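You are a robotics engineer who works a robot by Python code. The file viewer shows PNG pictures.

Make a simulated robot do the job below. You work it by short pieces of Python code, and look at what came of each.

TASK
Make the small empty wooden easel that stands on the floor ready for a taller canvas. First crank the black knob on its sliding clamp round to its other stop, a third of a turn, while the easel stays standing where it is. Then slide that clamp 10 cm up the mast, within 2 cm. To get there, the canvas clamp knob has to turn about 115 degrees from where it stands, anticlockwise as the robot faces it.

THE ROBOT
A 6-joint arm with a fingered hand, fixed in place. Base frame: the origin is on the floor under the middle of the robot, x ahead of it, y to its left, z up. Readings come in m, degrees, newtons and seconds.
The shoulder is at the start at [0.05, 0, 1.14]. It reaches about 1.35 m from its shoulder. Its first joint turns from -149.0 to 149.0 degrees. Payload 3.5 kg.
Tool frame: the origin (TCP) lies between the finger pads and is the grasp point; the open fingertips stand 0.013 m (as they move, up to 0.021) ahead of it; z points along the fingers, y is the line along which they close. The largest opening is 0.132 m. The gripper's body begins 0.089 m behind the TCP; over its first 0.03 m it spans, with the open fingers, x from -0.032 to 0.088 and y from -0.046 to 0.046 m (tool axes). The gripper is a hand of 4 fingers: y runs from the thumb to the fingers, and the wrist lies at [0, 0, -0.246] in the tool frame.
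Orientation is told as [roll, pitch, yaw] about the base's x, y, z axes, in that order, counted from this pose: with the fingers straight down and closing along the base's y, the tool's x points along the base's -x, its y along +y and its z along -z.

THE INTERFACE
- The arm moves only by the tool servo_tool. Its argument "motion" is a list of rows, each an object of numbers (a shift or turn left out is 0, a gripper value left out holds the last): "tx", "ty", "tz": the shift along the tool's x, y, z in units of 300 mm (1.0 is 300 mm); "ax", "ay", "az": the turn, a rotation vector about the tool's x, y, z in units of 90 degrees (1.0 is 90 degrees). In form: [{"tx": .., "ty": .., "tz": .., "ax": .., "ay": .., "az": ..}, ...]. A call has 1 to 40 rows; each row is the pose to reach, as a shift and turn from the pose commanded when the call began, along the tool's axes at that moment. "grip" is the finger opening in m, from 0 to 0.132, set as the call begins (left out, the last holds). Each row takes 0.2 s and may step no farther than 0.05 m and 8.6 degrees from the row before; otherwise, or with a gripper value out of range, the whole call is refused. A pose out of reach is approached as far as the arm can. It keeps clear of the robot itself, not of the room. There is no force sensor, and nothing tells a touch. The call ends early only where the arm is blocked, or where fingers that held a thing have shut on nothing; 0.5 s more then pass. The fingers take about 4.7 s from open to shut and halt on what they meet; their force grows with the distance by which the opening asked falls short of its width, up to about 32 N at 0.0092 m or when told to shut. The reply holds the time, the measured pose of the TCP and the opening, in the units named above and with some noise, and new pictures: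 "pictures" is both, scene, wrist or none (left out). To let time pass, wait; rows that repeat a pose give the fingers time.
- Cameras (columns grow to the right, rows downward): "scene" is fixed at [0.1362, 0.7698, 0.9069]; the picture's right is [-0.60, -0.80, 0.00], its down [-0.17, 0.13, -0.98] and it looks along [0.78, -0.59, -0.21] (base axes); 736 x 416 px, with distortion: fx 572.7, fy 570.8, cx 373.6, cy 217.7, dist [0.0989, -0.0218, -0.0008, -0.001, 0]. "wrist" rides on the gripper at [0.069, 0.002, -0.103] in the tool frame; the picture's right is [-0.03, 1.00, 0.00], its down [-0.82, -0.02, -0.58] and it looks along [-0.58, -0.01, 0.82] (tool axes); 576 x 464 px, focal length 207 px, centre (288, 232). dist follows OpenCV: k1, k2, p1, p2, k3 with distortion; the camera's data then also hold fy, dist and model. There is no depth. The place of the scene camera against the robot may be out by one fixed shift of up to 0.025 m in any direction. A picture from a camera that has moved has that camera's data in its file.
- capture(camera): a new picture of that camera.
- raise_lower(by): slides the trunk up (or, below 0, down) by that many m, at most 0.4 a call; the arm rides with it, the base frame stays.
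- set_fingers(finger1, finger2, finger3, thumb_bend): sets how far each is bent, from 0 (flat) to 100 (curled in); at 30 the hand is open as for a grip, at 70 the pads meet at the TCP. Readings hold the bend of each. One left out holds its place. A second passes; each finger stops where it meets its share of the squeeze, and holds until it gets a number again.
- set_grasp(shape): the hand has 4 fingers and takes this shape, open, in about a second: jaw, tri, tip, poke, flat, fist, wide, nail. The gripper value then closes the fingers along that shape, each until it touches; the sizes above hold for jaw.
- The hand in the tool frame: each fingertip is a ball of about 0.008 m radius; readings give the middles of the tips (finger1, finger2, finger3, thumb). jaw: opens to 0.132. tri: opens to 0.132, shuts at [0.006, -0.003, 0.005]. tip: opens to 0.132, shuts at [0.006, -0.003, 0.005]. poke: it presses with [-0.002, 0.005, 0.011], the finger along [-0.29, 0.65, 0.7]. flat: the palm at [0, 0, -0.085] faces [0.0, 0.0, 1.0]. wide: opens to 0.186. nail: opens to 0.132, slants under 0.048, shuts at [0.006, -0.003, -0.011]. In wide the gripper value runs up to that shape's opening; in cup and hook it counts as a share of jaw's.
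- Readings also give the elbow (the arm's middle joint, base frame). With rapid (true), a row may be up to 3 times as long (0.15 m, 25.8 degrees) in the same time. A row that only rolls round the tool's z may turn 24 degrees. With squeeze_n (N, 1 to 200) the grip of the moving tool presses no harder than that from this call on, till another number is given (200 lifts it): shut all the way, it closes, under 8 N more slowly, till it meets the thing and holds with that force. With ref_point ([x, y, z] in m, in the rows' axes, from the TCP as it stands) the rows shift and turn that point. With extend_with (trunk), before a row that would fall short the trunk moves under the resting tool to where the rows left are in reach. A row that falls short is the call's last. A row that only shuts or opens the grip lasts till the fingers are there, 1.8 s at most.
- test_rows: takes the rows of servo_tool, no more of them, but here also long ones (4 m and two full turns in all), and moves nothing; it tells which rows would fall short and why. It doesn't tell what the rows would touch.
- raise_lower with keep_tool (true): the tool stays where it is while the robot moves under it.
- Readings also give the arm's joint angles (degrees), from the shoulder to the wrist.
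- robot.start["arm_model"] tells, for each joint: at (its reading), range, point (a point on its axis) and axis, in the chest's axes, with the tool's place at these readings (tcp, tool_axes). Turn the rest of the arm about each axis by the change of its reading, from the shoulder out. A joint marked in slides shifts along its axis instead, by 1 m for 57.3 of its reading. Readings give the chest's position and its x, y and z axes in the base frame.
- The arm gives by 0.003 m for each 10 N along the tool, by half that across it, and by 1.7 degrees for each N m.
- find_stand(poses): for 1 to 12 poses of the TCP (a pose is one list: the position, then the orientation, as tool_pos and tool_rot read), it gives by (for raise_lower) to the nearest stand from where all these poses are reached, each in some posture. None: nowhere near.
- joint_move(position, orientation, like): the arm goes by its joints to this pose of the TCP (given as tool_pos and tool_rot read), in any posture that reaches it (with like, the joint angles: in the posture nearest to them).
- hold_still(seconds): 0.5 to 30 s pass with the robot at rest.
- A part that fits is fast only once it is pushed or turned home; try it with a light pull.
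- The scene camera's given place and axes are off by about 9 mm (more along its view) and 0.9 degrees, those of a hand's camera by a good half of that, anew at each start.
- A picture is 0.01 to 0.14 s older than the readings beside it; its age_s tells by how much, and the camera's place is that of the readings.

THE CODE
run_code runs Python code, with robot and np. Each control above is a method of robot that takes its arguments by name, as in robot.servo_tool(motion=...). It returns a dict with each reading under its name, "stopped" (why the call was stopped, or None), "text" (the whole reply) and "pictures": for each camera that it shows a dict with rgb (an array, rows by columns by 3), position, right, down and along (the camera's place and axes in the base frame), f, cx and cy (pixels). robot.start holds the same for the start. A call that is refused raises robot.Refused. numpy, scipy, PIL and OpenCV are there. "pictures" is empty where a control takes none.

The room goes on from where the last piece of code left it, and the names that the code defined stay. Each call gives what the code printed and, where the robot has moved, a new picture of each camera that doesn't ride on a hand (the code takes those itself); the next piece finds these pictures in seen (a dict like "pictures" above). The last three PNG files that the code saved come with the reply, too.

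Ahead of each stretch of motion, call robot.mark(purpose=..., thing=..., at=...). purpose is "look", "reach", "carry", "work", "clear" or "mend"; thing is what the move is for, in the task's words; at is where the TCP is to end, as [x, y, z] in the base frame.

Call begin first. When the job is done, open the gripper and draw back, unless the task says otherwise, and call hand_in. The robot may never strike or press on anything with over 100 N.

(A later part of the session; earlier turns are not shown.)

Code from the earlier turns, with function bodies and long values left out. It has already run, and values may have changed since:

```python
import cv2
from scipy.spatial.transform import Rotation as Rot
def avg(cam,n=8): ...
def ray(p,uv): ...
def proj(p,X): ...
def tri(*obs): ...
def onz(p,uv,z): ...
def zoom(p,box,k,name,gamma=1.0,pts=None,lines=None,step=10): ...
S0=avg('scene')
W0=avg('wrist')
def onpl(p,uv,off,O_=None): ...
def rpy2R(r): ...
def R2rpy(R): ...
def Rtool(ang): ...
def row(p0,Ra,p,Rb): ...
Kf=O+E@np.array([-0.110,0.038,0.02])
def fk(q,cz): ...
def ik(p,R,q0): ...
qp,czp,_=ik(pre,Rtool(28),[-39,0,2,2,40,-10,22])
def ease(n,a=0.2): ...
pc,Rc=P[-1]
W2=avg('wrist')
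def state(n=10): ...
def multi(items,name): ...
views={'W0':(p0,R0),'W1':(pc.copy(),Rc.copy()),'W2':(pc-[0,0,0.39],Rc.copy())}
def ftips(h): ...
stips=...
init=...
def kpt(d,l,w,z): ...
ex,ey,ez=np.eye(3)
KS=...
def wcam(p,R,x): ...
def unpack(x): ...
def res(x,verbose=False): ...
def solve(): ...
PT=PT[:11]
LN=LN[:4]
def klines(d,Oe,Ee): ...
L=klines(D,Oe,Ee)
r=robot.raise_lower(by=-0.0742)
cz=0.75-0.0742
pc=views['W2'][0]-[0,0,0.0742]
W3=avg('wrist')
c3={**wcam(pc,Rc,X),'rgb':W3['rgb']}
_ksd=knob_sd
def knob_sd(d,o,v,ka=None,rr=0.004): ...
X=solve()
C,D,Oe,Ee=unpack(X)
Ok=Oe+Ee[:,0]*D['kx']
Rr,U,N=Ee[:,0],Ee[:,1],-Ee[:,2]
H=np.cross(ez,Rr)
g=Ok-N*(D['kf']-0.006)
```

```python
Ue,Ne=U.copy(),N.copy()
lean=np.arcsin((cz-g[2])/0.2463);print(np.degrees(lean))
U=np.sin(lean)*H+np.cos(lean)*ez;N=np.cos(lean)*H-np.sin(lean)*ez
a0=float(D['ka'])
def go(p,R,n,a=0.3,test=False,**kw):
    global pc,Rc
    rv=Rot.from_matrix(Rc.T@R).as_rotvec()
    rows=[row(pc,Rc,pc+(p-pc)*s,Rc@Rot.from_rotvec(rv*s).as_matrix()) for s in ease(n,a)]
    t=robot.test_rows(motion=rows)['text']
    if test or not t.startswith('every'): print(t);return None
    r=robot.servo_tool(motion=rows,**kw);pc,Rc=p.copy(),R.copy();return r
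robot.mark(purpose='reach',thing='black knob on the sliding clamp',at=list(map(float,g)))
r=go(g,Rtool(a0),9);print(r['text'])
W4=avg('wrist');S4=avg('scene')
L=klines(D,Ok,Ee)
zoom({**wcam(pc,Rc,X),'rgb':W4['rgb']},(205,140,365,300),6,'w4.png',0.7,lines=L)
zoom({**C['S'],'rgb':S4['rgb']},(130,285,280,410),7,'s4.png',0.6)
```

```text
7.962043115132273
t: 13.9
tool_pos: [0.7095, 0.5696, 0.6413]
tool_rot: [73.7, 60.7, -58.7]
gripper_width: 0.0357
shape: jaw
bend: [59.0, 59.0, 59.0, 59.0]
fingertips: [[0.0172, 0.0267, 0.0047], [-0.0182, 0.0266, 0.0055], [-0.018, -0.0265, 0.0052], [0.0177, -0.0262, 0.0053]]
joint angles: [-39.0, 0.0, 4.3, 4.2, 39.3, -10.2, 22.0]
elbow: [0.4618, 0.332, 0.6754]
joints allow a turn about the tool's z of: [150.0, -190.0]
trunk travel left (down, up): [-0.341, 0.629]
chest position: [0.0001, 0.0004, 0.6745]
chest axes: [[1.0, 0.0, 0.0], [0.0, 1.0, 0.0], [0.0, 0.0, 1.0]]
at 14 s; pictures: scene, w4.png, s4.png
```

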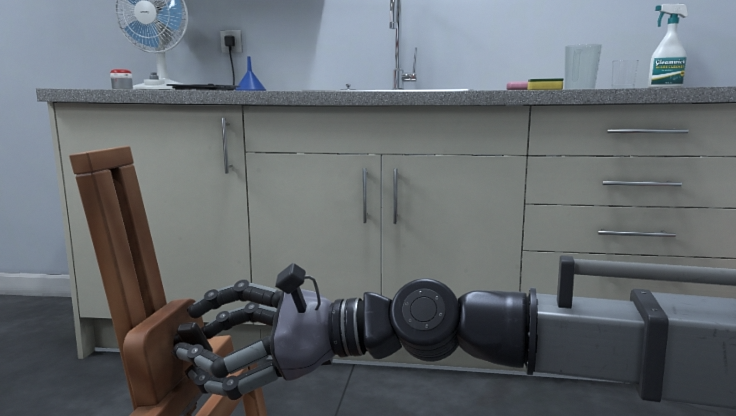

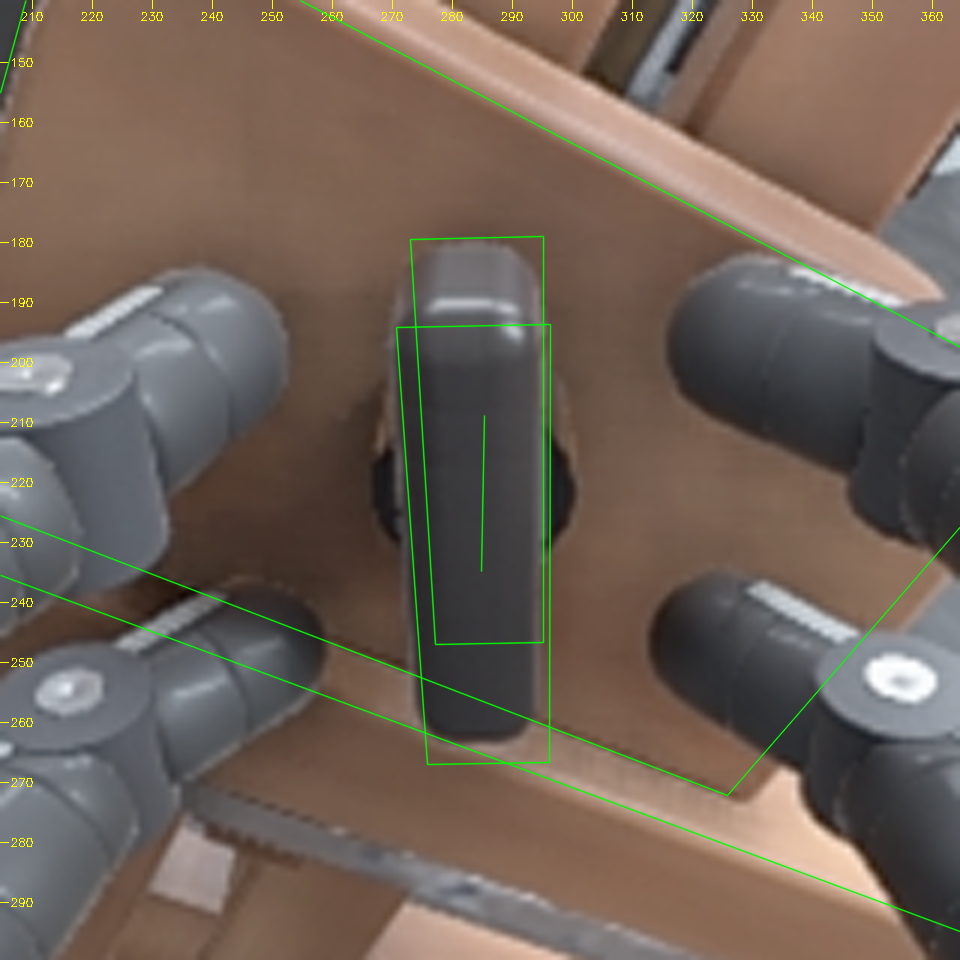

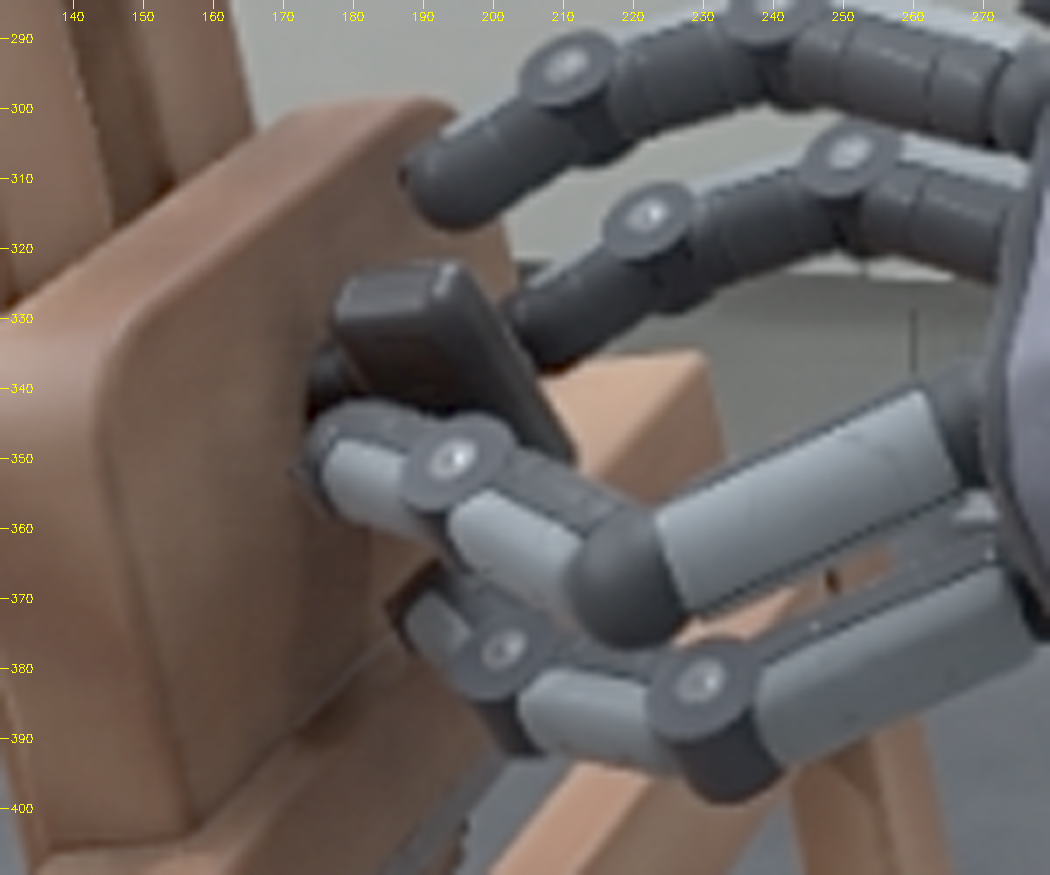

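```python
r=robot.servo_tool(motion=[{}],grip=0.0,squeeze_n=28);print(r['text'])
W5=avg('wrist');S5=avg('scene')
zoom(W5,(205,140,365,300),6,'w5.png',0.7)
zoom(S5,(130,285,280,410),7,'s5.png',0.6)
def shift(A,B,box):
    x0,y0,x1,y1=box;a=cv2.cvtColor(A['rgb'],cv2.COLOR_RGB2GRAY).astype(np.float32);b=cv2.cvtColor(B['rgb'],cv2.COLOR_RGB2GRAY).astype(np.float32)
    M=np.array([[1,0,x0],[0,1,y0]],np.float32)
    cc,M=cv2.findTransformECC(a[y0:y1,x0:x1],b,M,cv2.MOTION_TRANSLATION);return np.round(M[:,2]-[x0,y0],2),round(cc,3)
print('mast top shift px',shift(S0,S5,(66,140,140,185)))
```

```text
t: 15.6
tool_pos: [0.7091, 0.5717, 0.6422]
tool_rot: [73.7, 60.7, -58.6]
gripper_width: 0.0103
shape: jaw
bend: [68.0, 69.0, 68.0, 67.0]
fingertips: [[0.0178, 0.0108, 0.0052], [-0.018, 0.0107, 0.0053], [-0.0179, -0.0117, 0.0048], [0.018, -0.0119, 0.004]]
joint angles: [-39.1, 0.0, 4.3, 4.2, 39.3, -10.2, 21.9]
elbow: [0.4599, 0.332, 0.6769]
joints allow a turn about the tool's z of: [150.0, -190.0]
trunk travel left (down, up): [-0.341, 0.629]
chest position: [0.0002, 0.0005, 0.6745]
chest axes: [[1.0, 0.0, -0.0001], [0.0, 1.0, -0.0002], [0.0001, 0.0002, 1.0]]
mast top shift px (array([-0.02,  0.01]), 1.0)
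at 16 s; pictures: scene, w5.png, s5.png
```

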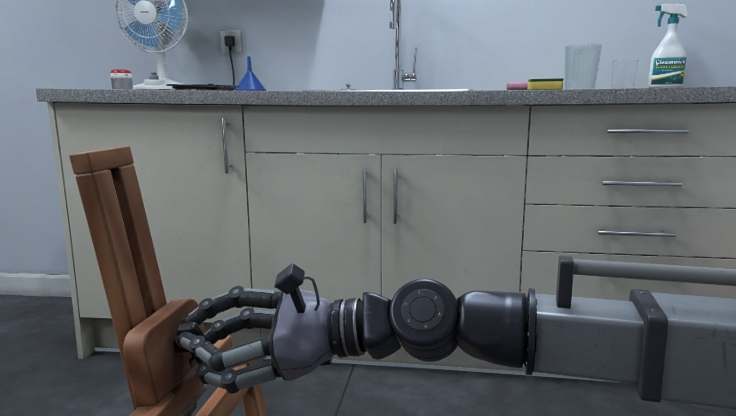

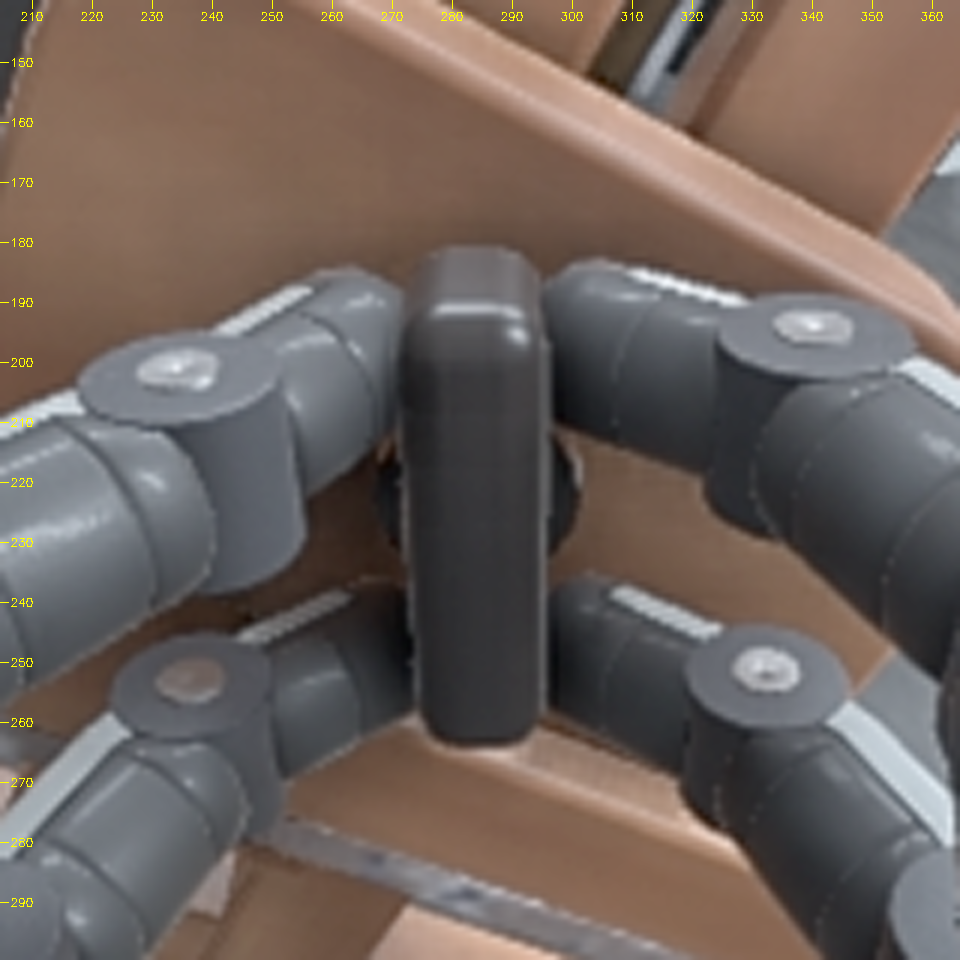

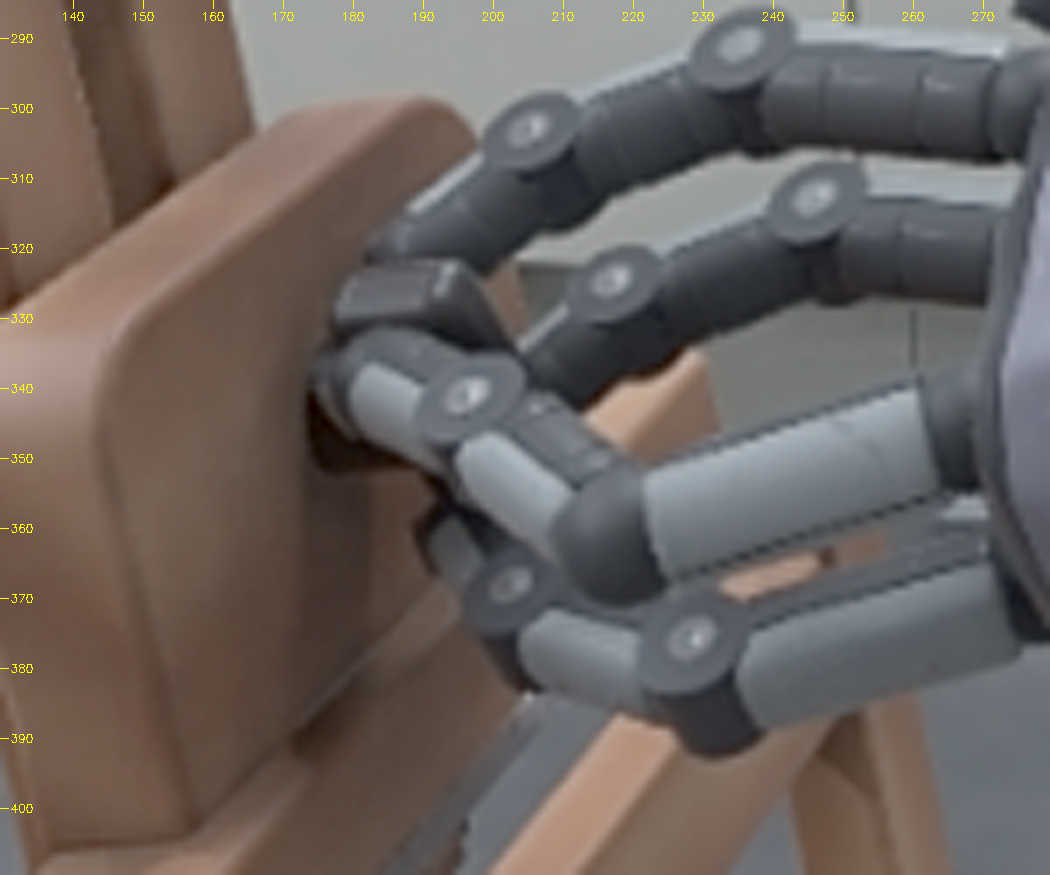

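```python
robot.mark(purpose='work',thing='black knob on the sliding clamp',at=list(map(float,g)))
r=go(g,Rtool(a0+118),22,a=0.25);print(r['text'])
W6=avg('wrist');S6=avg('scene')
zoom(W6,(205,140,365,300),6,'w6.png',0.7)
zoom(S6,(130,285,280,410),7,'s6.png',0.6)
zoom({**wcam(pc,Rc,X),'rgb':W6['rgb']},(0,0,576,464),2,'w6f.png',0.8,step=50,lines=klines({**D,'ka':a0+118},Ok,Ee))
print('mast top shift px',shift(S0,S6,(66,140,140,185)))
```

```text
t: 20.2
tool_pos: [0.7087, 0.5721, 0.6419]
tool_rot: [75.8, -55.3, -32.4]
gripper_width: 0.0107
shape: jaw
bend: [68.0, 69.0, 68.0, 67.0]
fingertips: [[0.0178, 0.0108, 0.0052], [-0.018, 0.0107, 0.0053], [-0.0179, -0.0117, 0.0048], [0.019, -0.0109, 0.0043]]
joint angles: [-39.1, 0.0, 4.3, 4.2, 39.8, -10.5, -96.5]
elbow: [0.4599, 0.332, 0.6769]
joints allow a turn about the tool's z of: [270.0, -80.0]
trunk travel left (down, up): [-0.341, 0.629]
chest position: [0.0002, 0.0005, 0.6747]
chest axes: [[1.0, 0.0, -0.0001], [0.0, 1.0, -0.0002], [0.0001, 0.0002, 1.0]]
mast top shift px (array([0.02, 0.01]), 1.0)
at 20 s; pictures: scene, w6.png, s6.png, w6f.png
```

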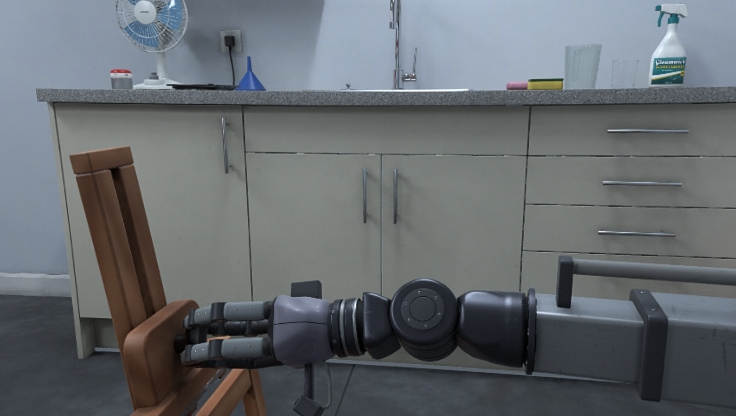

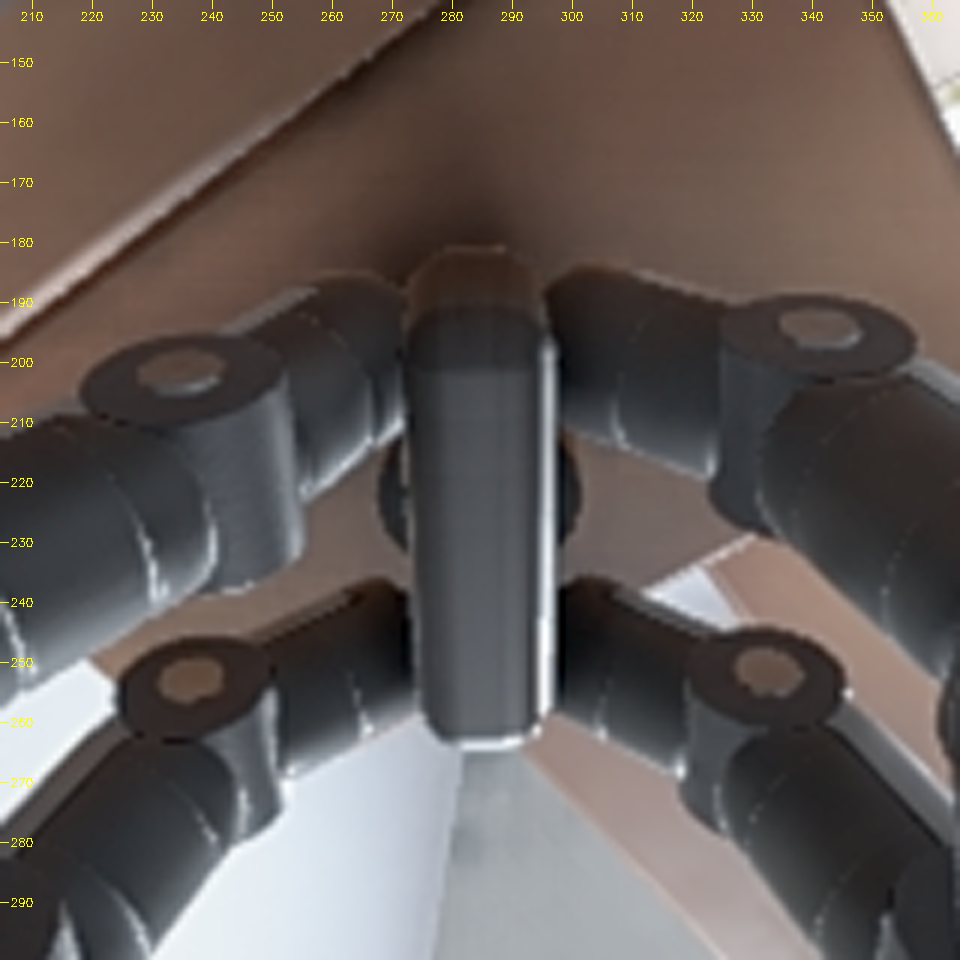

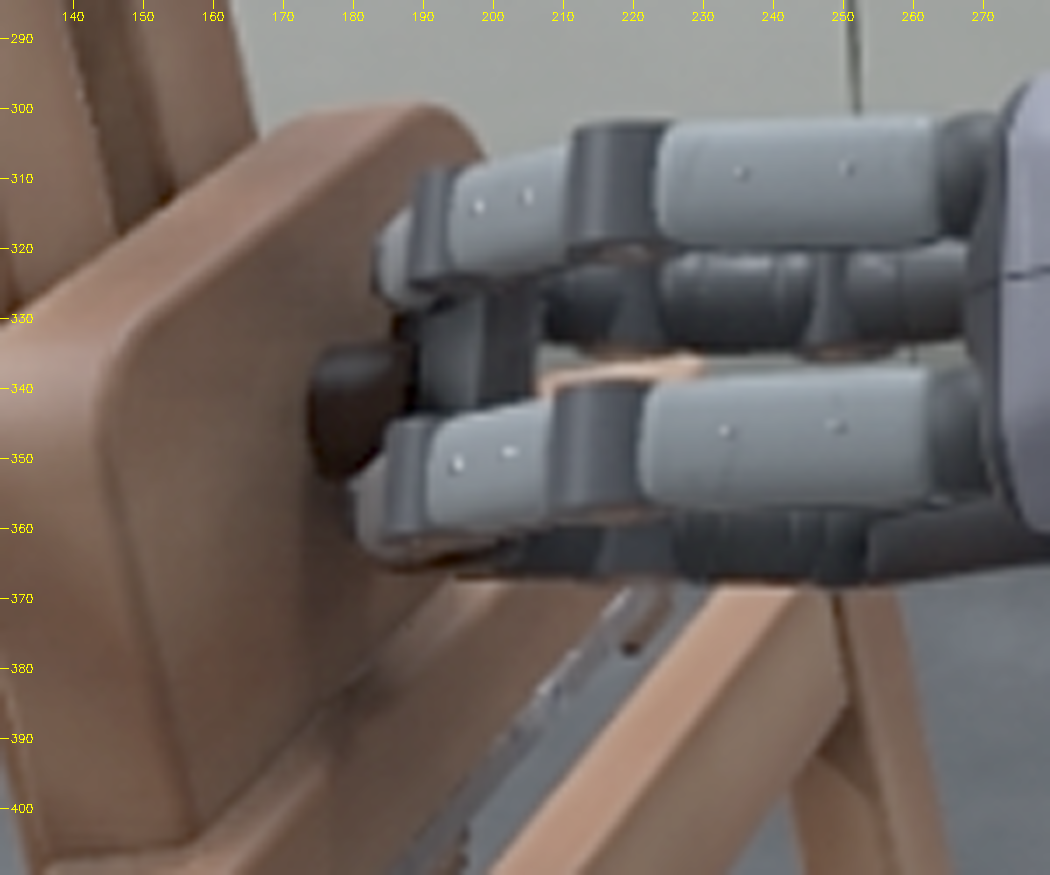

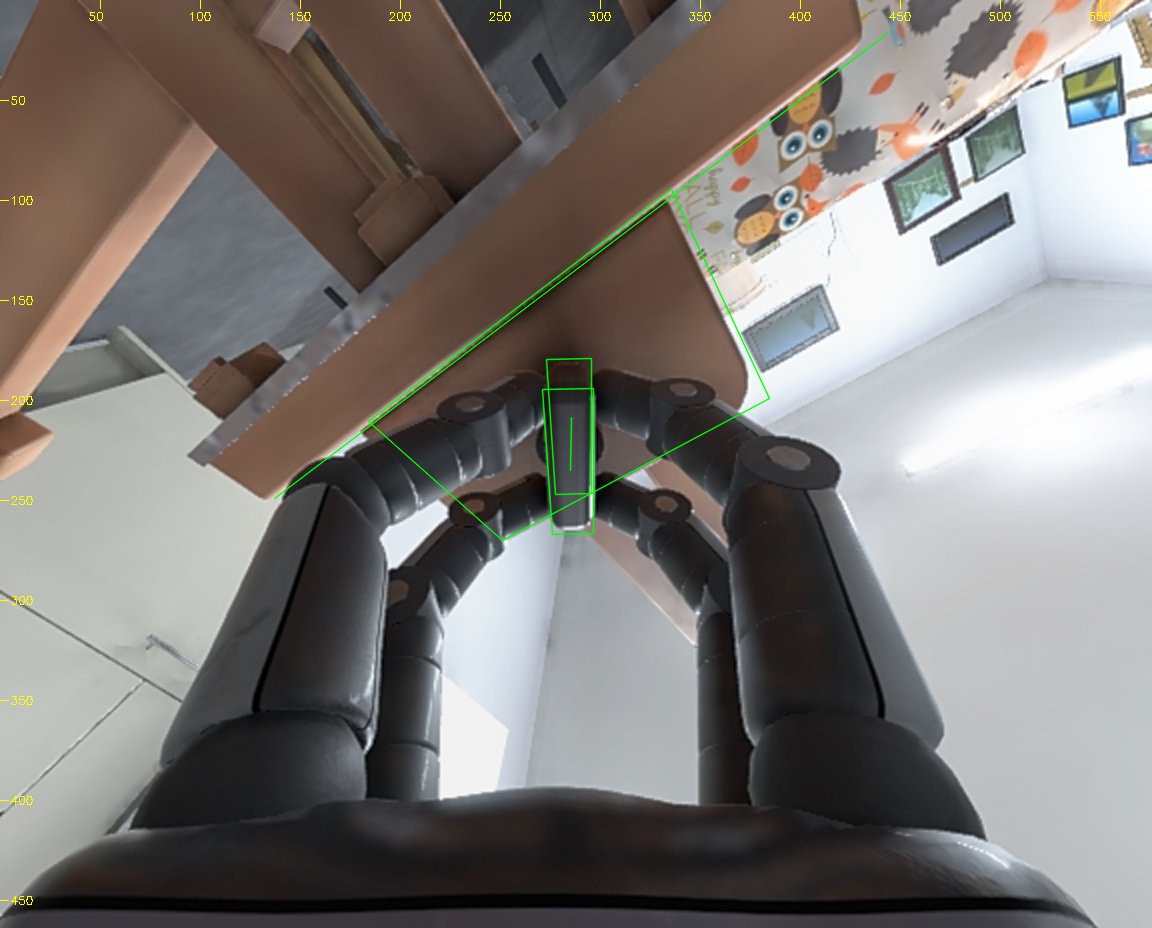

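```python
r=go(g,Rtool(a0+123),3,a=0.4);print(r['text'])
W7=avg('wrist');S7=avg('scene')
zoom(W7,(205,140,365,300),6,'w7.png',0.7)
print('mast top shift px',shift(S0,S7,(66,140,140,185)))
for nm,box in (('near end',(268,184,300,206)),('far end',(272,246,300,266))): print(nm,shift(W6,W7,box))
```

```text
t: 21.2
tool_pos: [0.7088, 0.5722, 0.642]
tool_rot: [73.8, -59.8, -30.1]
gripper_width: 0.0107
shape: jaw
bend: [68.0, 69.0, 67.0, 67.0]
fingertips: [[0.0174, 0.0113, 0.0053], [-0.0172, 0.0092, 0.005], [-0.0182, -0.0127, 0.0057], [0.019, -0.0109, 0.0043]]
joint angles: [-39.0, 0.0, 4.3, 4.2, 40.4, -10.5, -101.6]
elbow: [0.4599, 0.332, 0.6769]
joints allow a turn about the tool's z of: [270.0, -70.0]
trunk travel left (down, up): [-0.341, 0.629]
chest position: [0.0002, 0.0005, 0.6747]
chest axes: [[1.0, 0.0, -0.0002], [0.0, 1.0, -0.0001], [0.0002, 0.0001, 1.0]]
mast top shift px (array([0.03, 0.01]), 1.0)
near end (array([1.15, 0.35]), 0.982)
far end (array([-0.99, -0.34]), 0.95)
at 21 s; pictures: scene, w7.png
```

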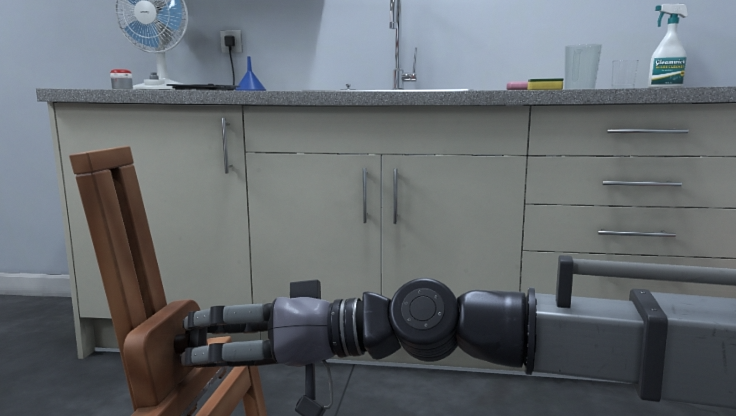

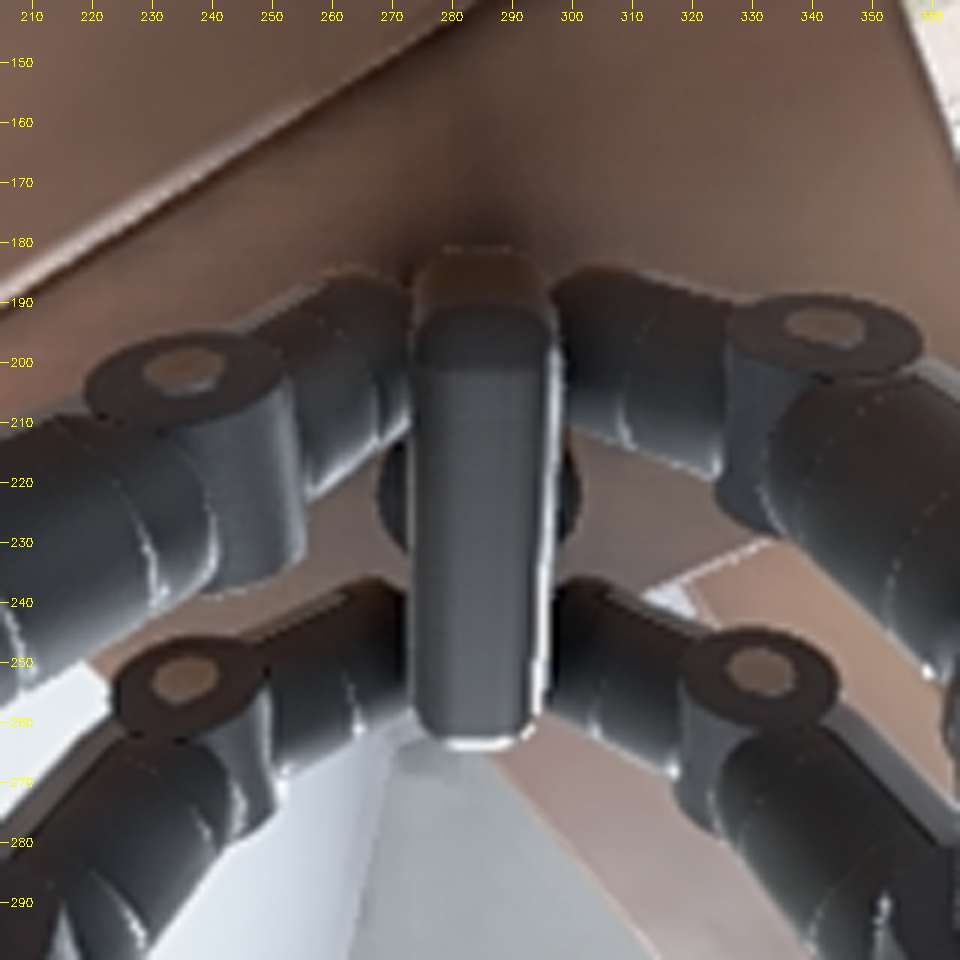

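```python
tl=np.tan(np.radians(D['lean']));gend=g+ez*0.1+H*0.1*tl
robot.mark(purpose='work',thing='sliding clamp',at=list(map(float,gend)))
def up(dz):
    global pc,cz
    r=robot.raise_lower(by=dz);pc=pc+ez*dz;cz+=dz;return r
def chk(r,tag):
    s=robot.capture(camera='scene')['pictures']['scene'];sh=shift(S0,s,(66,140,140,185))
    print(tag,r['t'],r['stopped'],r['tool_pos'],pc,r['gripper_width'],r['chest position'][2],'mast',sh)
    return r['stopped'] is None and np.abs(sh[0]).max()<4
ok=chk(up(0.0125),'up')
if ok: ok=chk(go(pc+H*0.025*tl,Rc,1,a=0.5),'fwd')
if ok: ok=chk(up(0.025),'up')
W8=avg('wrist');zoom(W8,(205,140,365,300),6,'w8.png',0.7)
```

```text
up 22.0 None [0.7104, 0.5722, 0.6538] [0.7084 0.5709 0.6542] 0.0106 0.6881 mast (array([0.03, 0.01]), 1.0)
fwd 22.4 None [0.7107, 0.5723, 0.6539] [0.711  0.5735 0.6542] 0.0109 0.6879 mast (array([0.04, 0.01]), 1.0)
up 23.2 None [0.7133, 0.5763, 0.6801] [0.711  0.5735 0.6792] 0.0108 0.7147 mast (array([0.04, 0.  ]), 1.0)
at 23 s; pictures: scene, w8.png
```

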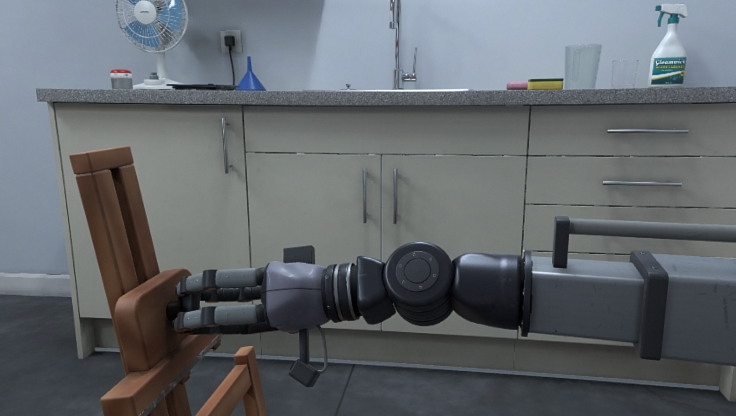

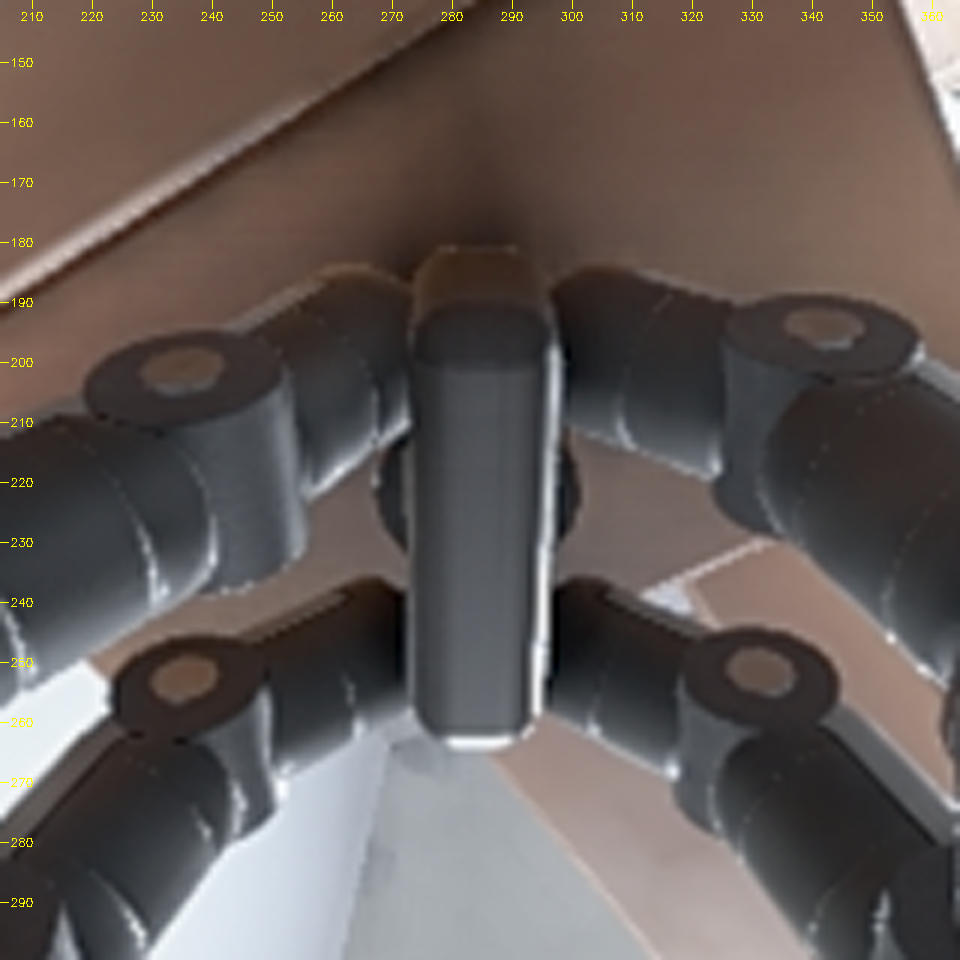

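```python
for f,u in ((0.0043,0.032),(0.005,0.030)):
    if ok: ok=chk(go(pc+H*f,Rc,1,a=0.5),'fwd')
    if ok: ok=chk(up(u),'up')
W9=avg('wrist');S9=avg('scene');zoom(W9,(205,140,365,300),6,'w9.png',0.7)
zoom({**C['S'],'rgb':S9['rgb']},(70,190,240,380),6,'s9.png',0.6,lines=klines({**D,'ka':a0+120},Oe+0.1*Ue,Ee)[8:13])
```

```text
fwd 23.8 None [0.7135, 0.5764, 0.6799] [0.714  0.5765 0.6792] 0.0108 0.7142 mast (array([0.05, 0.02]), 1.0)
up 24.7 None [0.7147, 0.5782, 0.7107] [0.714  0.5765 0.7112] 0.0104 0.7467 mast (array([ 0.66, -0.14]), 1.0)
fwd 25.1 None [0.7161, 0.5784, 0.7103] [0.7175 0.5801 0.7112] 0.0105 0.7455 mast (array([0.05, 0.01]), 1.0)
up 26.0 None [0.7179, 0.5818, 0.7405] [0.7175 0.5801 0.7412] 0.0104 0.7753 mast (array([ 0.68, -0.15]), 1.0)
at 26 s; pictures: scene, w9.png, s9.png
```

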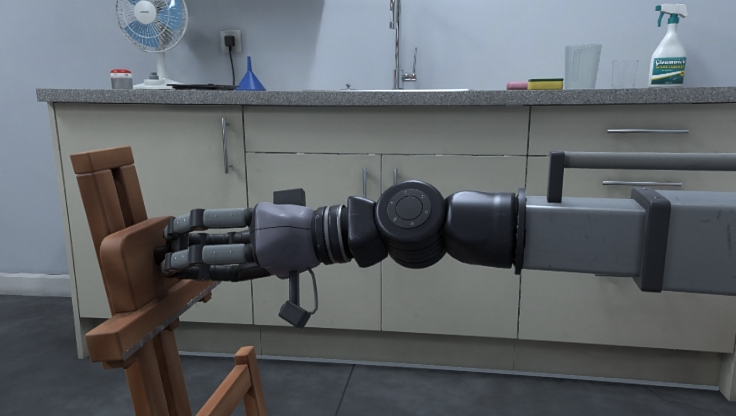

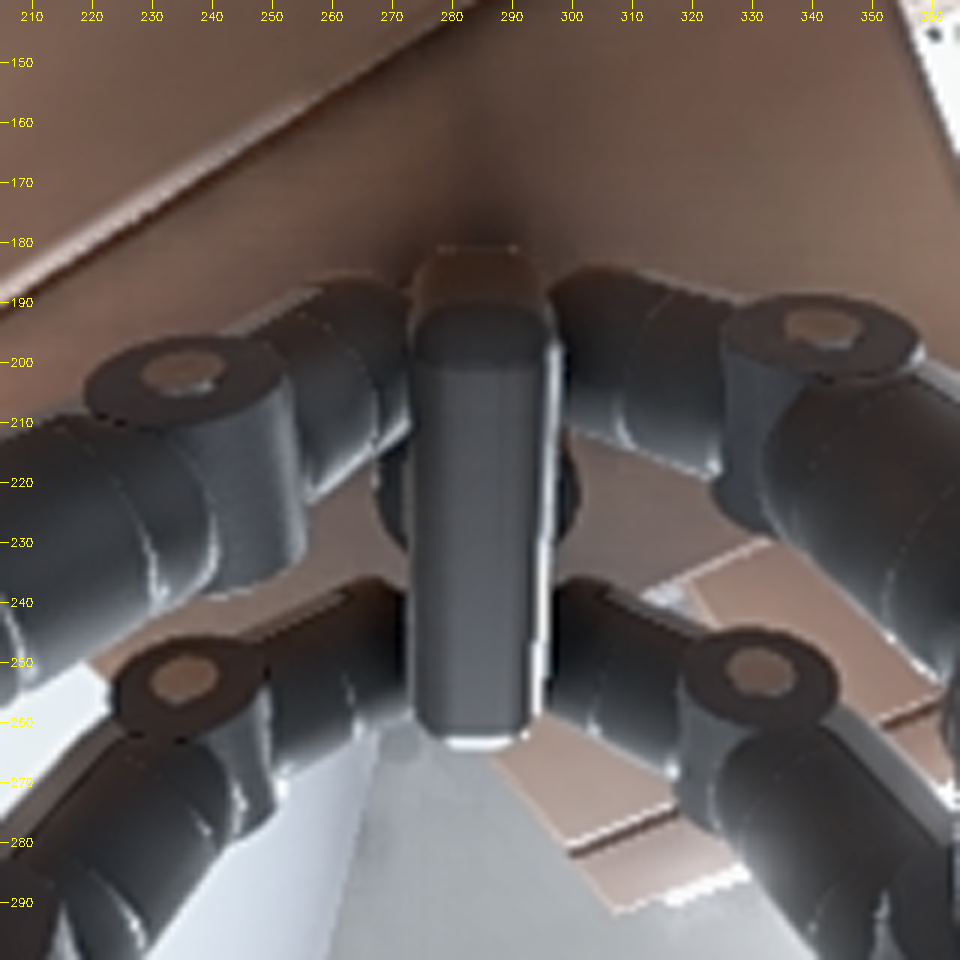

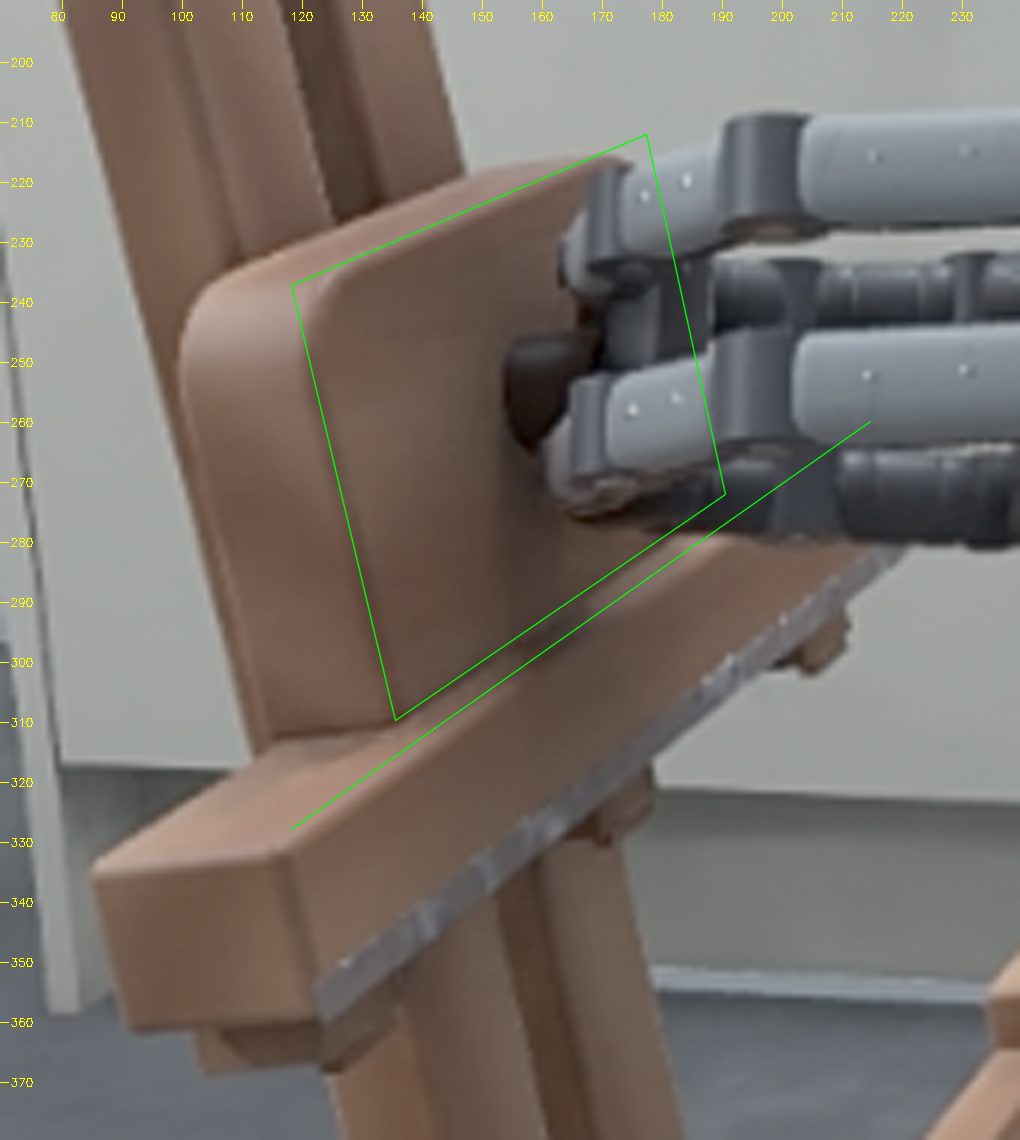

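```python
pend=pc-H*0.11
robot.mark(purpose='clear',thing='black knob on the sliding clamp',at=list(map(float,pend)))
r=robot.servo_tool(motion=[{}],grip=0.034);chk(r,'open')
S10=avg('scene');W10=avg('wrist')
sh=shift(S9,S10,(82,315,135,365));print('clamp shift px',sh)
zoom(W10,(205,140,365,300),6,'w10.png',0.7)
```

```text
open 27.3 None [0.7162, 0.5789, 0.7414] [0.7175 0.5801 0.7412] 0.0334 0.7755 mast (array([0.02, 0.02]), 1.0)
clamp shift px (array([-0.37,  0.06]), 0.996)
at 27 s; pictures: scene, w10.png
```

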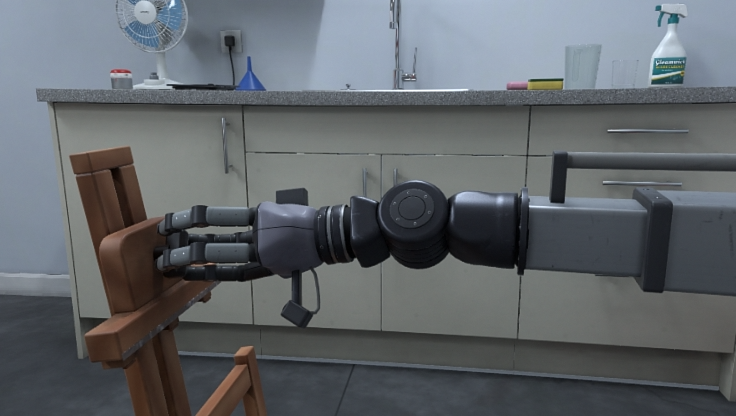

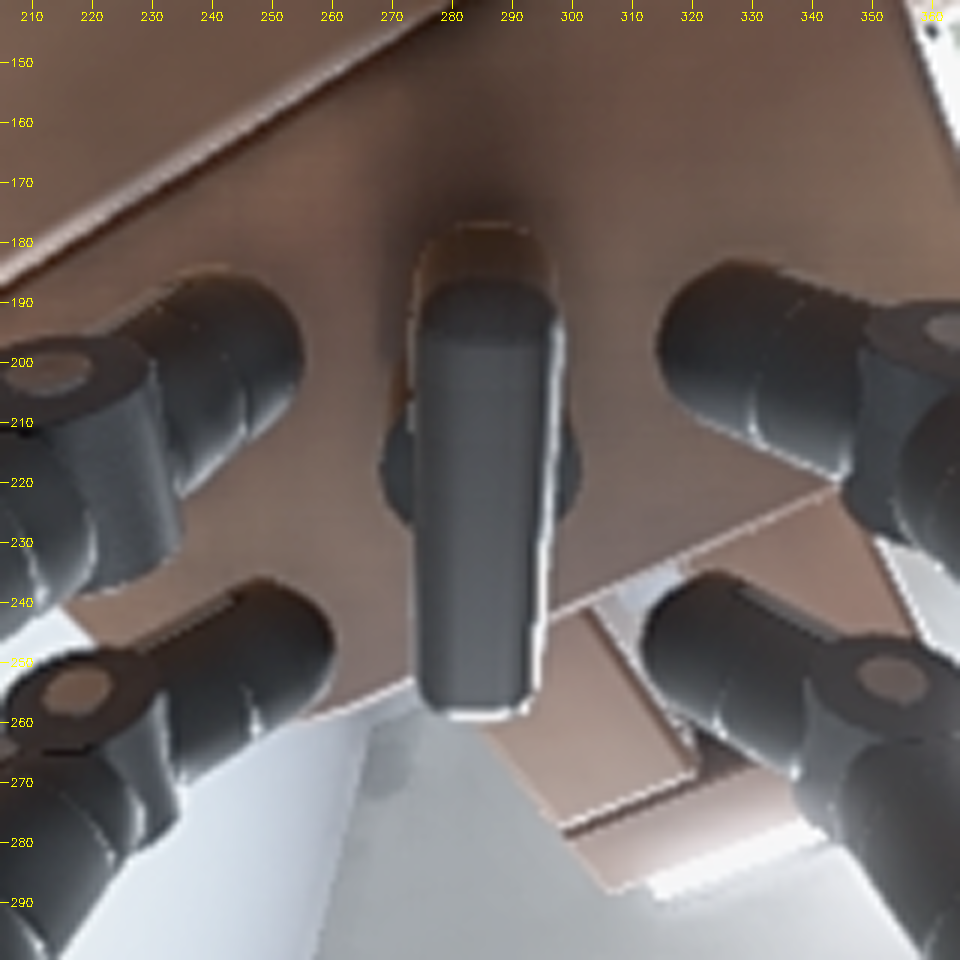

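```python
r=go(pend,Rc,9,grip=0.08);chk(r,'back')
S11=avg('scene');W11=avg('wrist')
print('clamp shift px',shift(S10,S11,(82,315,135,365)))
L=klines({**D,'ka':a0+120},Ok+0.099*Ue,Ee)[:8]+klines(D,Oe+0.099*Ue,Ee)[8:13]
zoom({**C['S'],'rgb':S11['rgb']},(70,190,240,380),6,'s11.png',0.6,lines=L)
zoom({**wcam(pc,Rc,X),'rgb':W11['rgb']},(190,100,380,260),6,'w11.png',0.6,lines=L)
```

```text
back 29.6 None [0.6378, 0.4999, 0.7404] [0.6407 0.5014 0.7412] 0.0792 0.7755 mast (array([0.02, 0.02]), 1.0)
clamp shift px (array([ 0.08, -0.02]), 0.997)
at 30 s; pictures: scene, s11.png, w11.png
```

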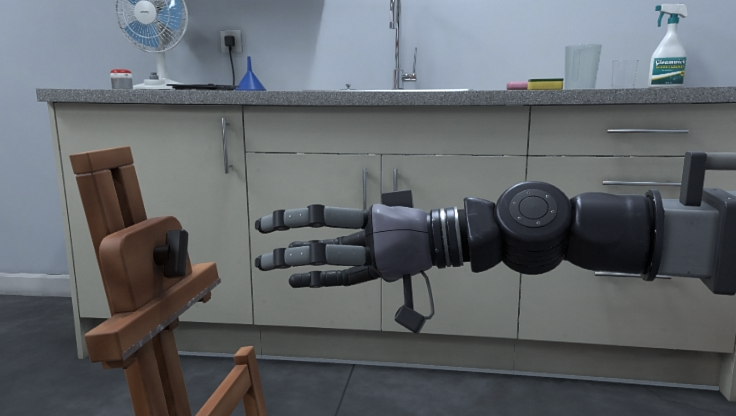

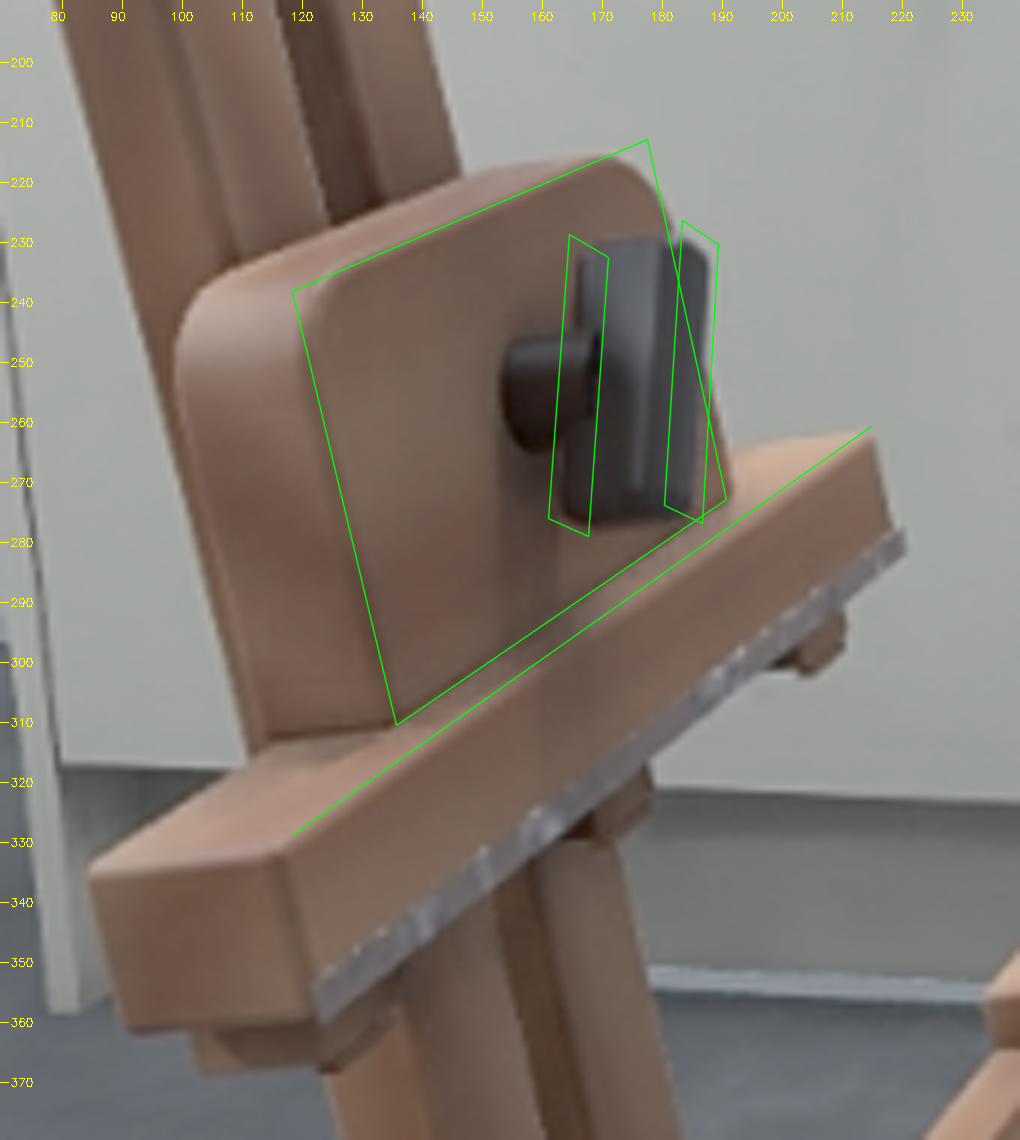

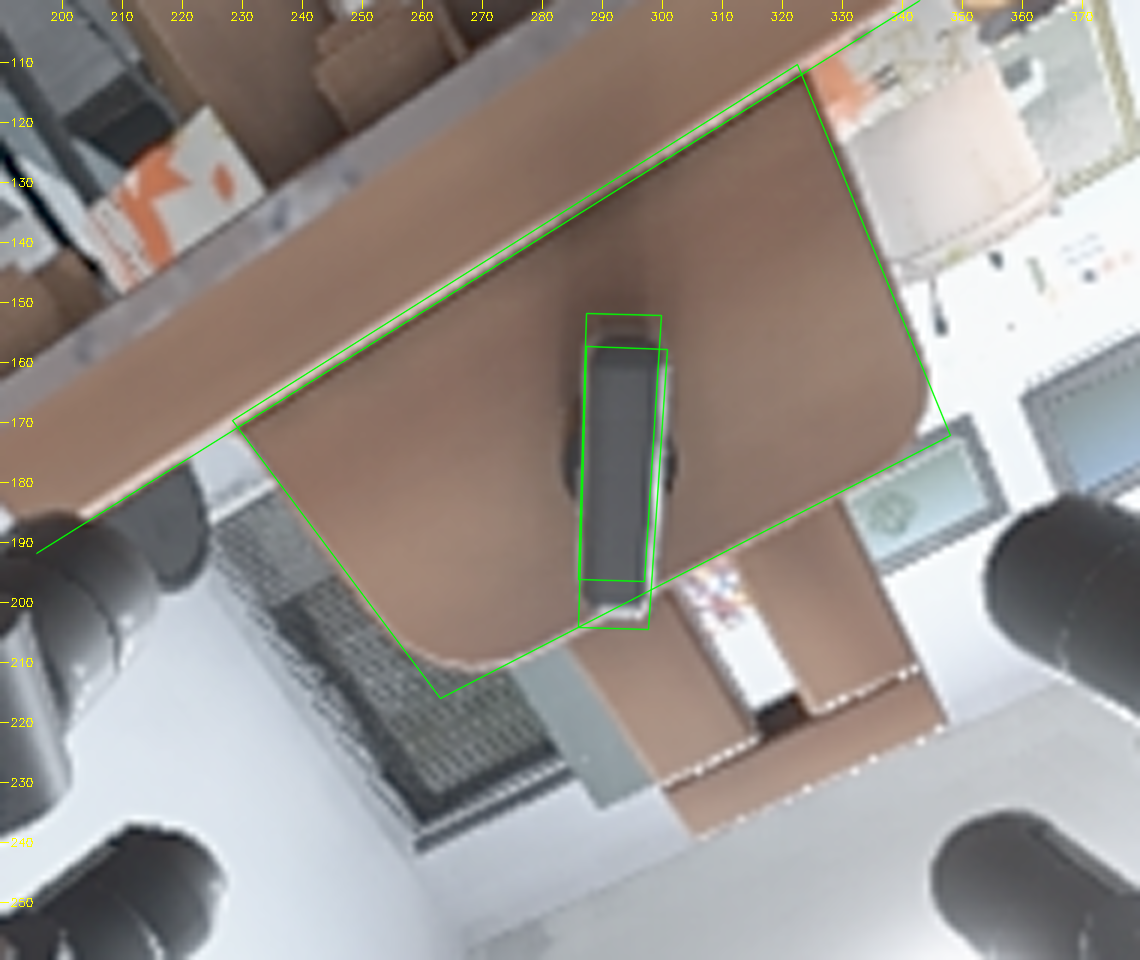

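Request:
hand_in()

```text
Handed in.
```

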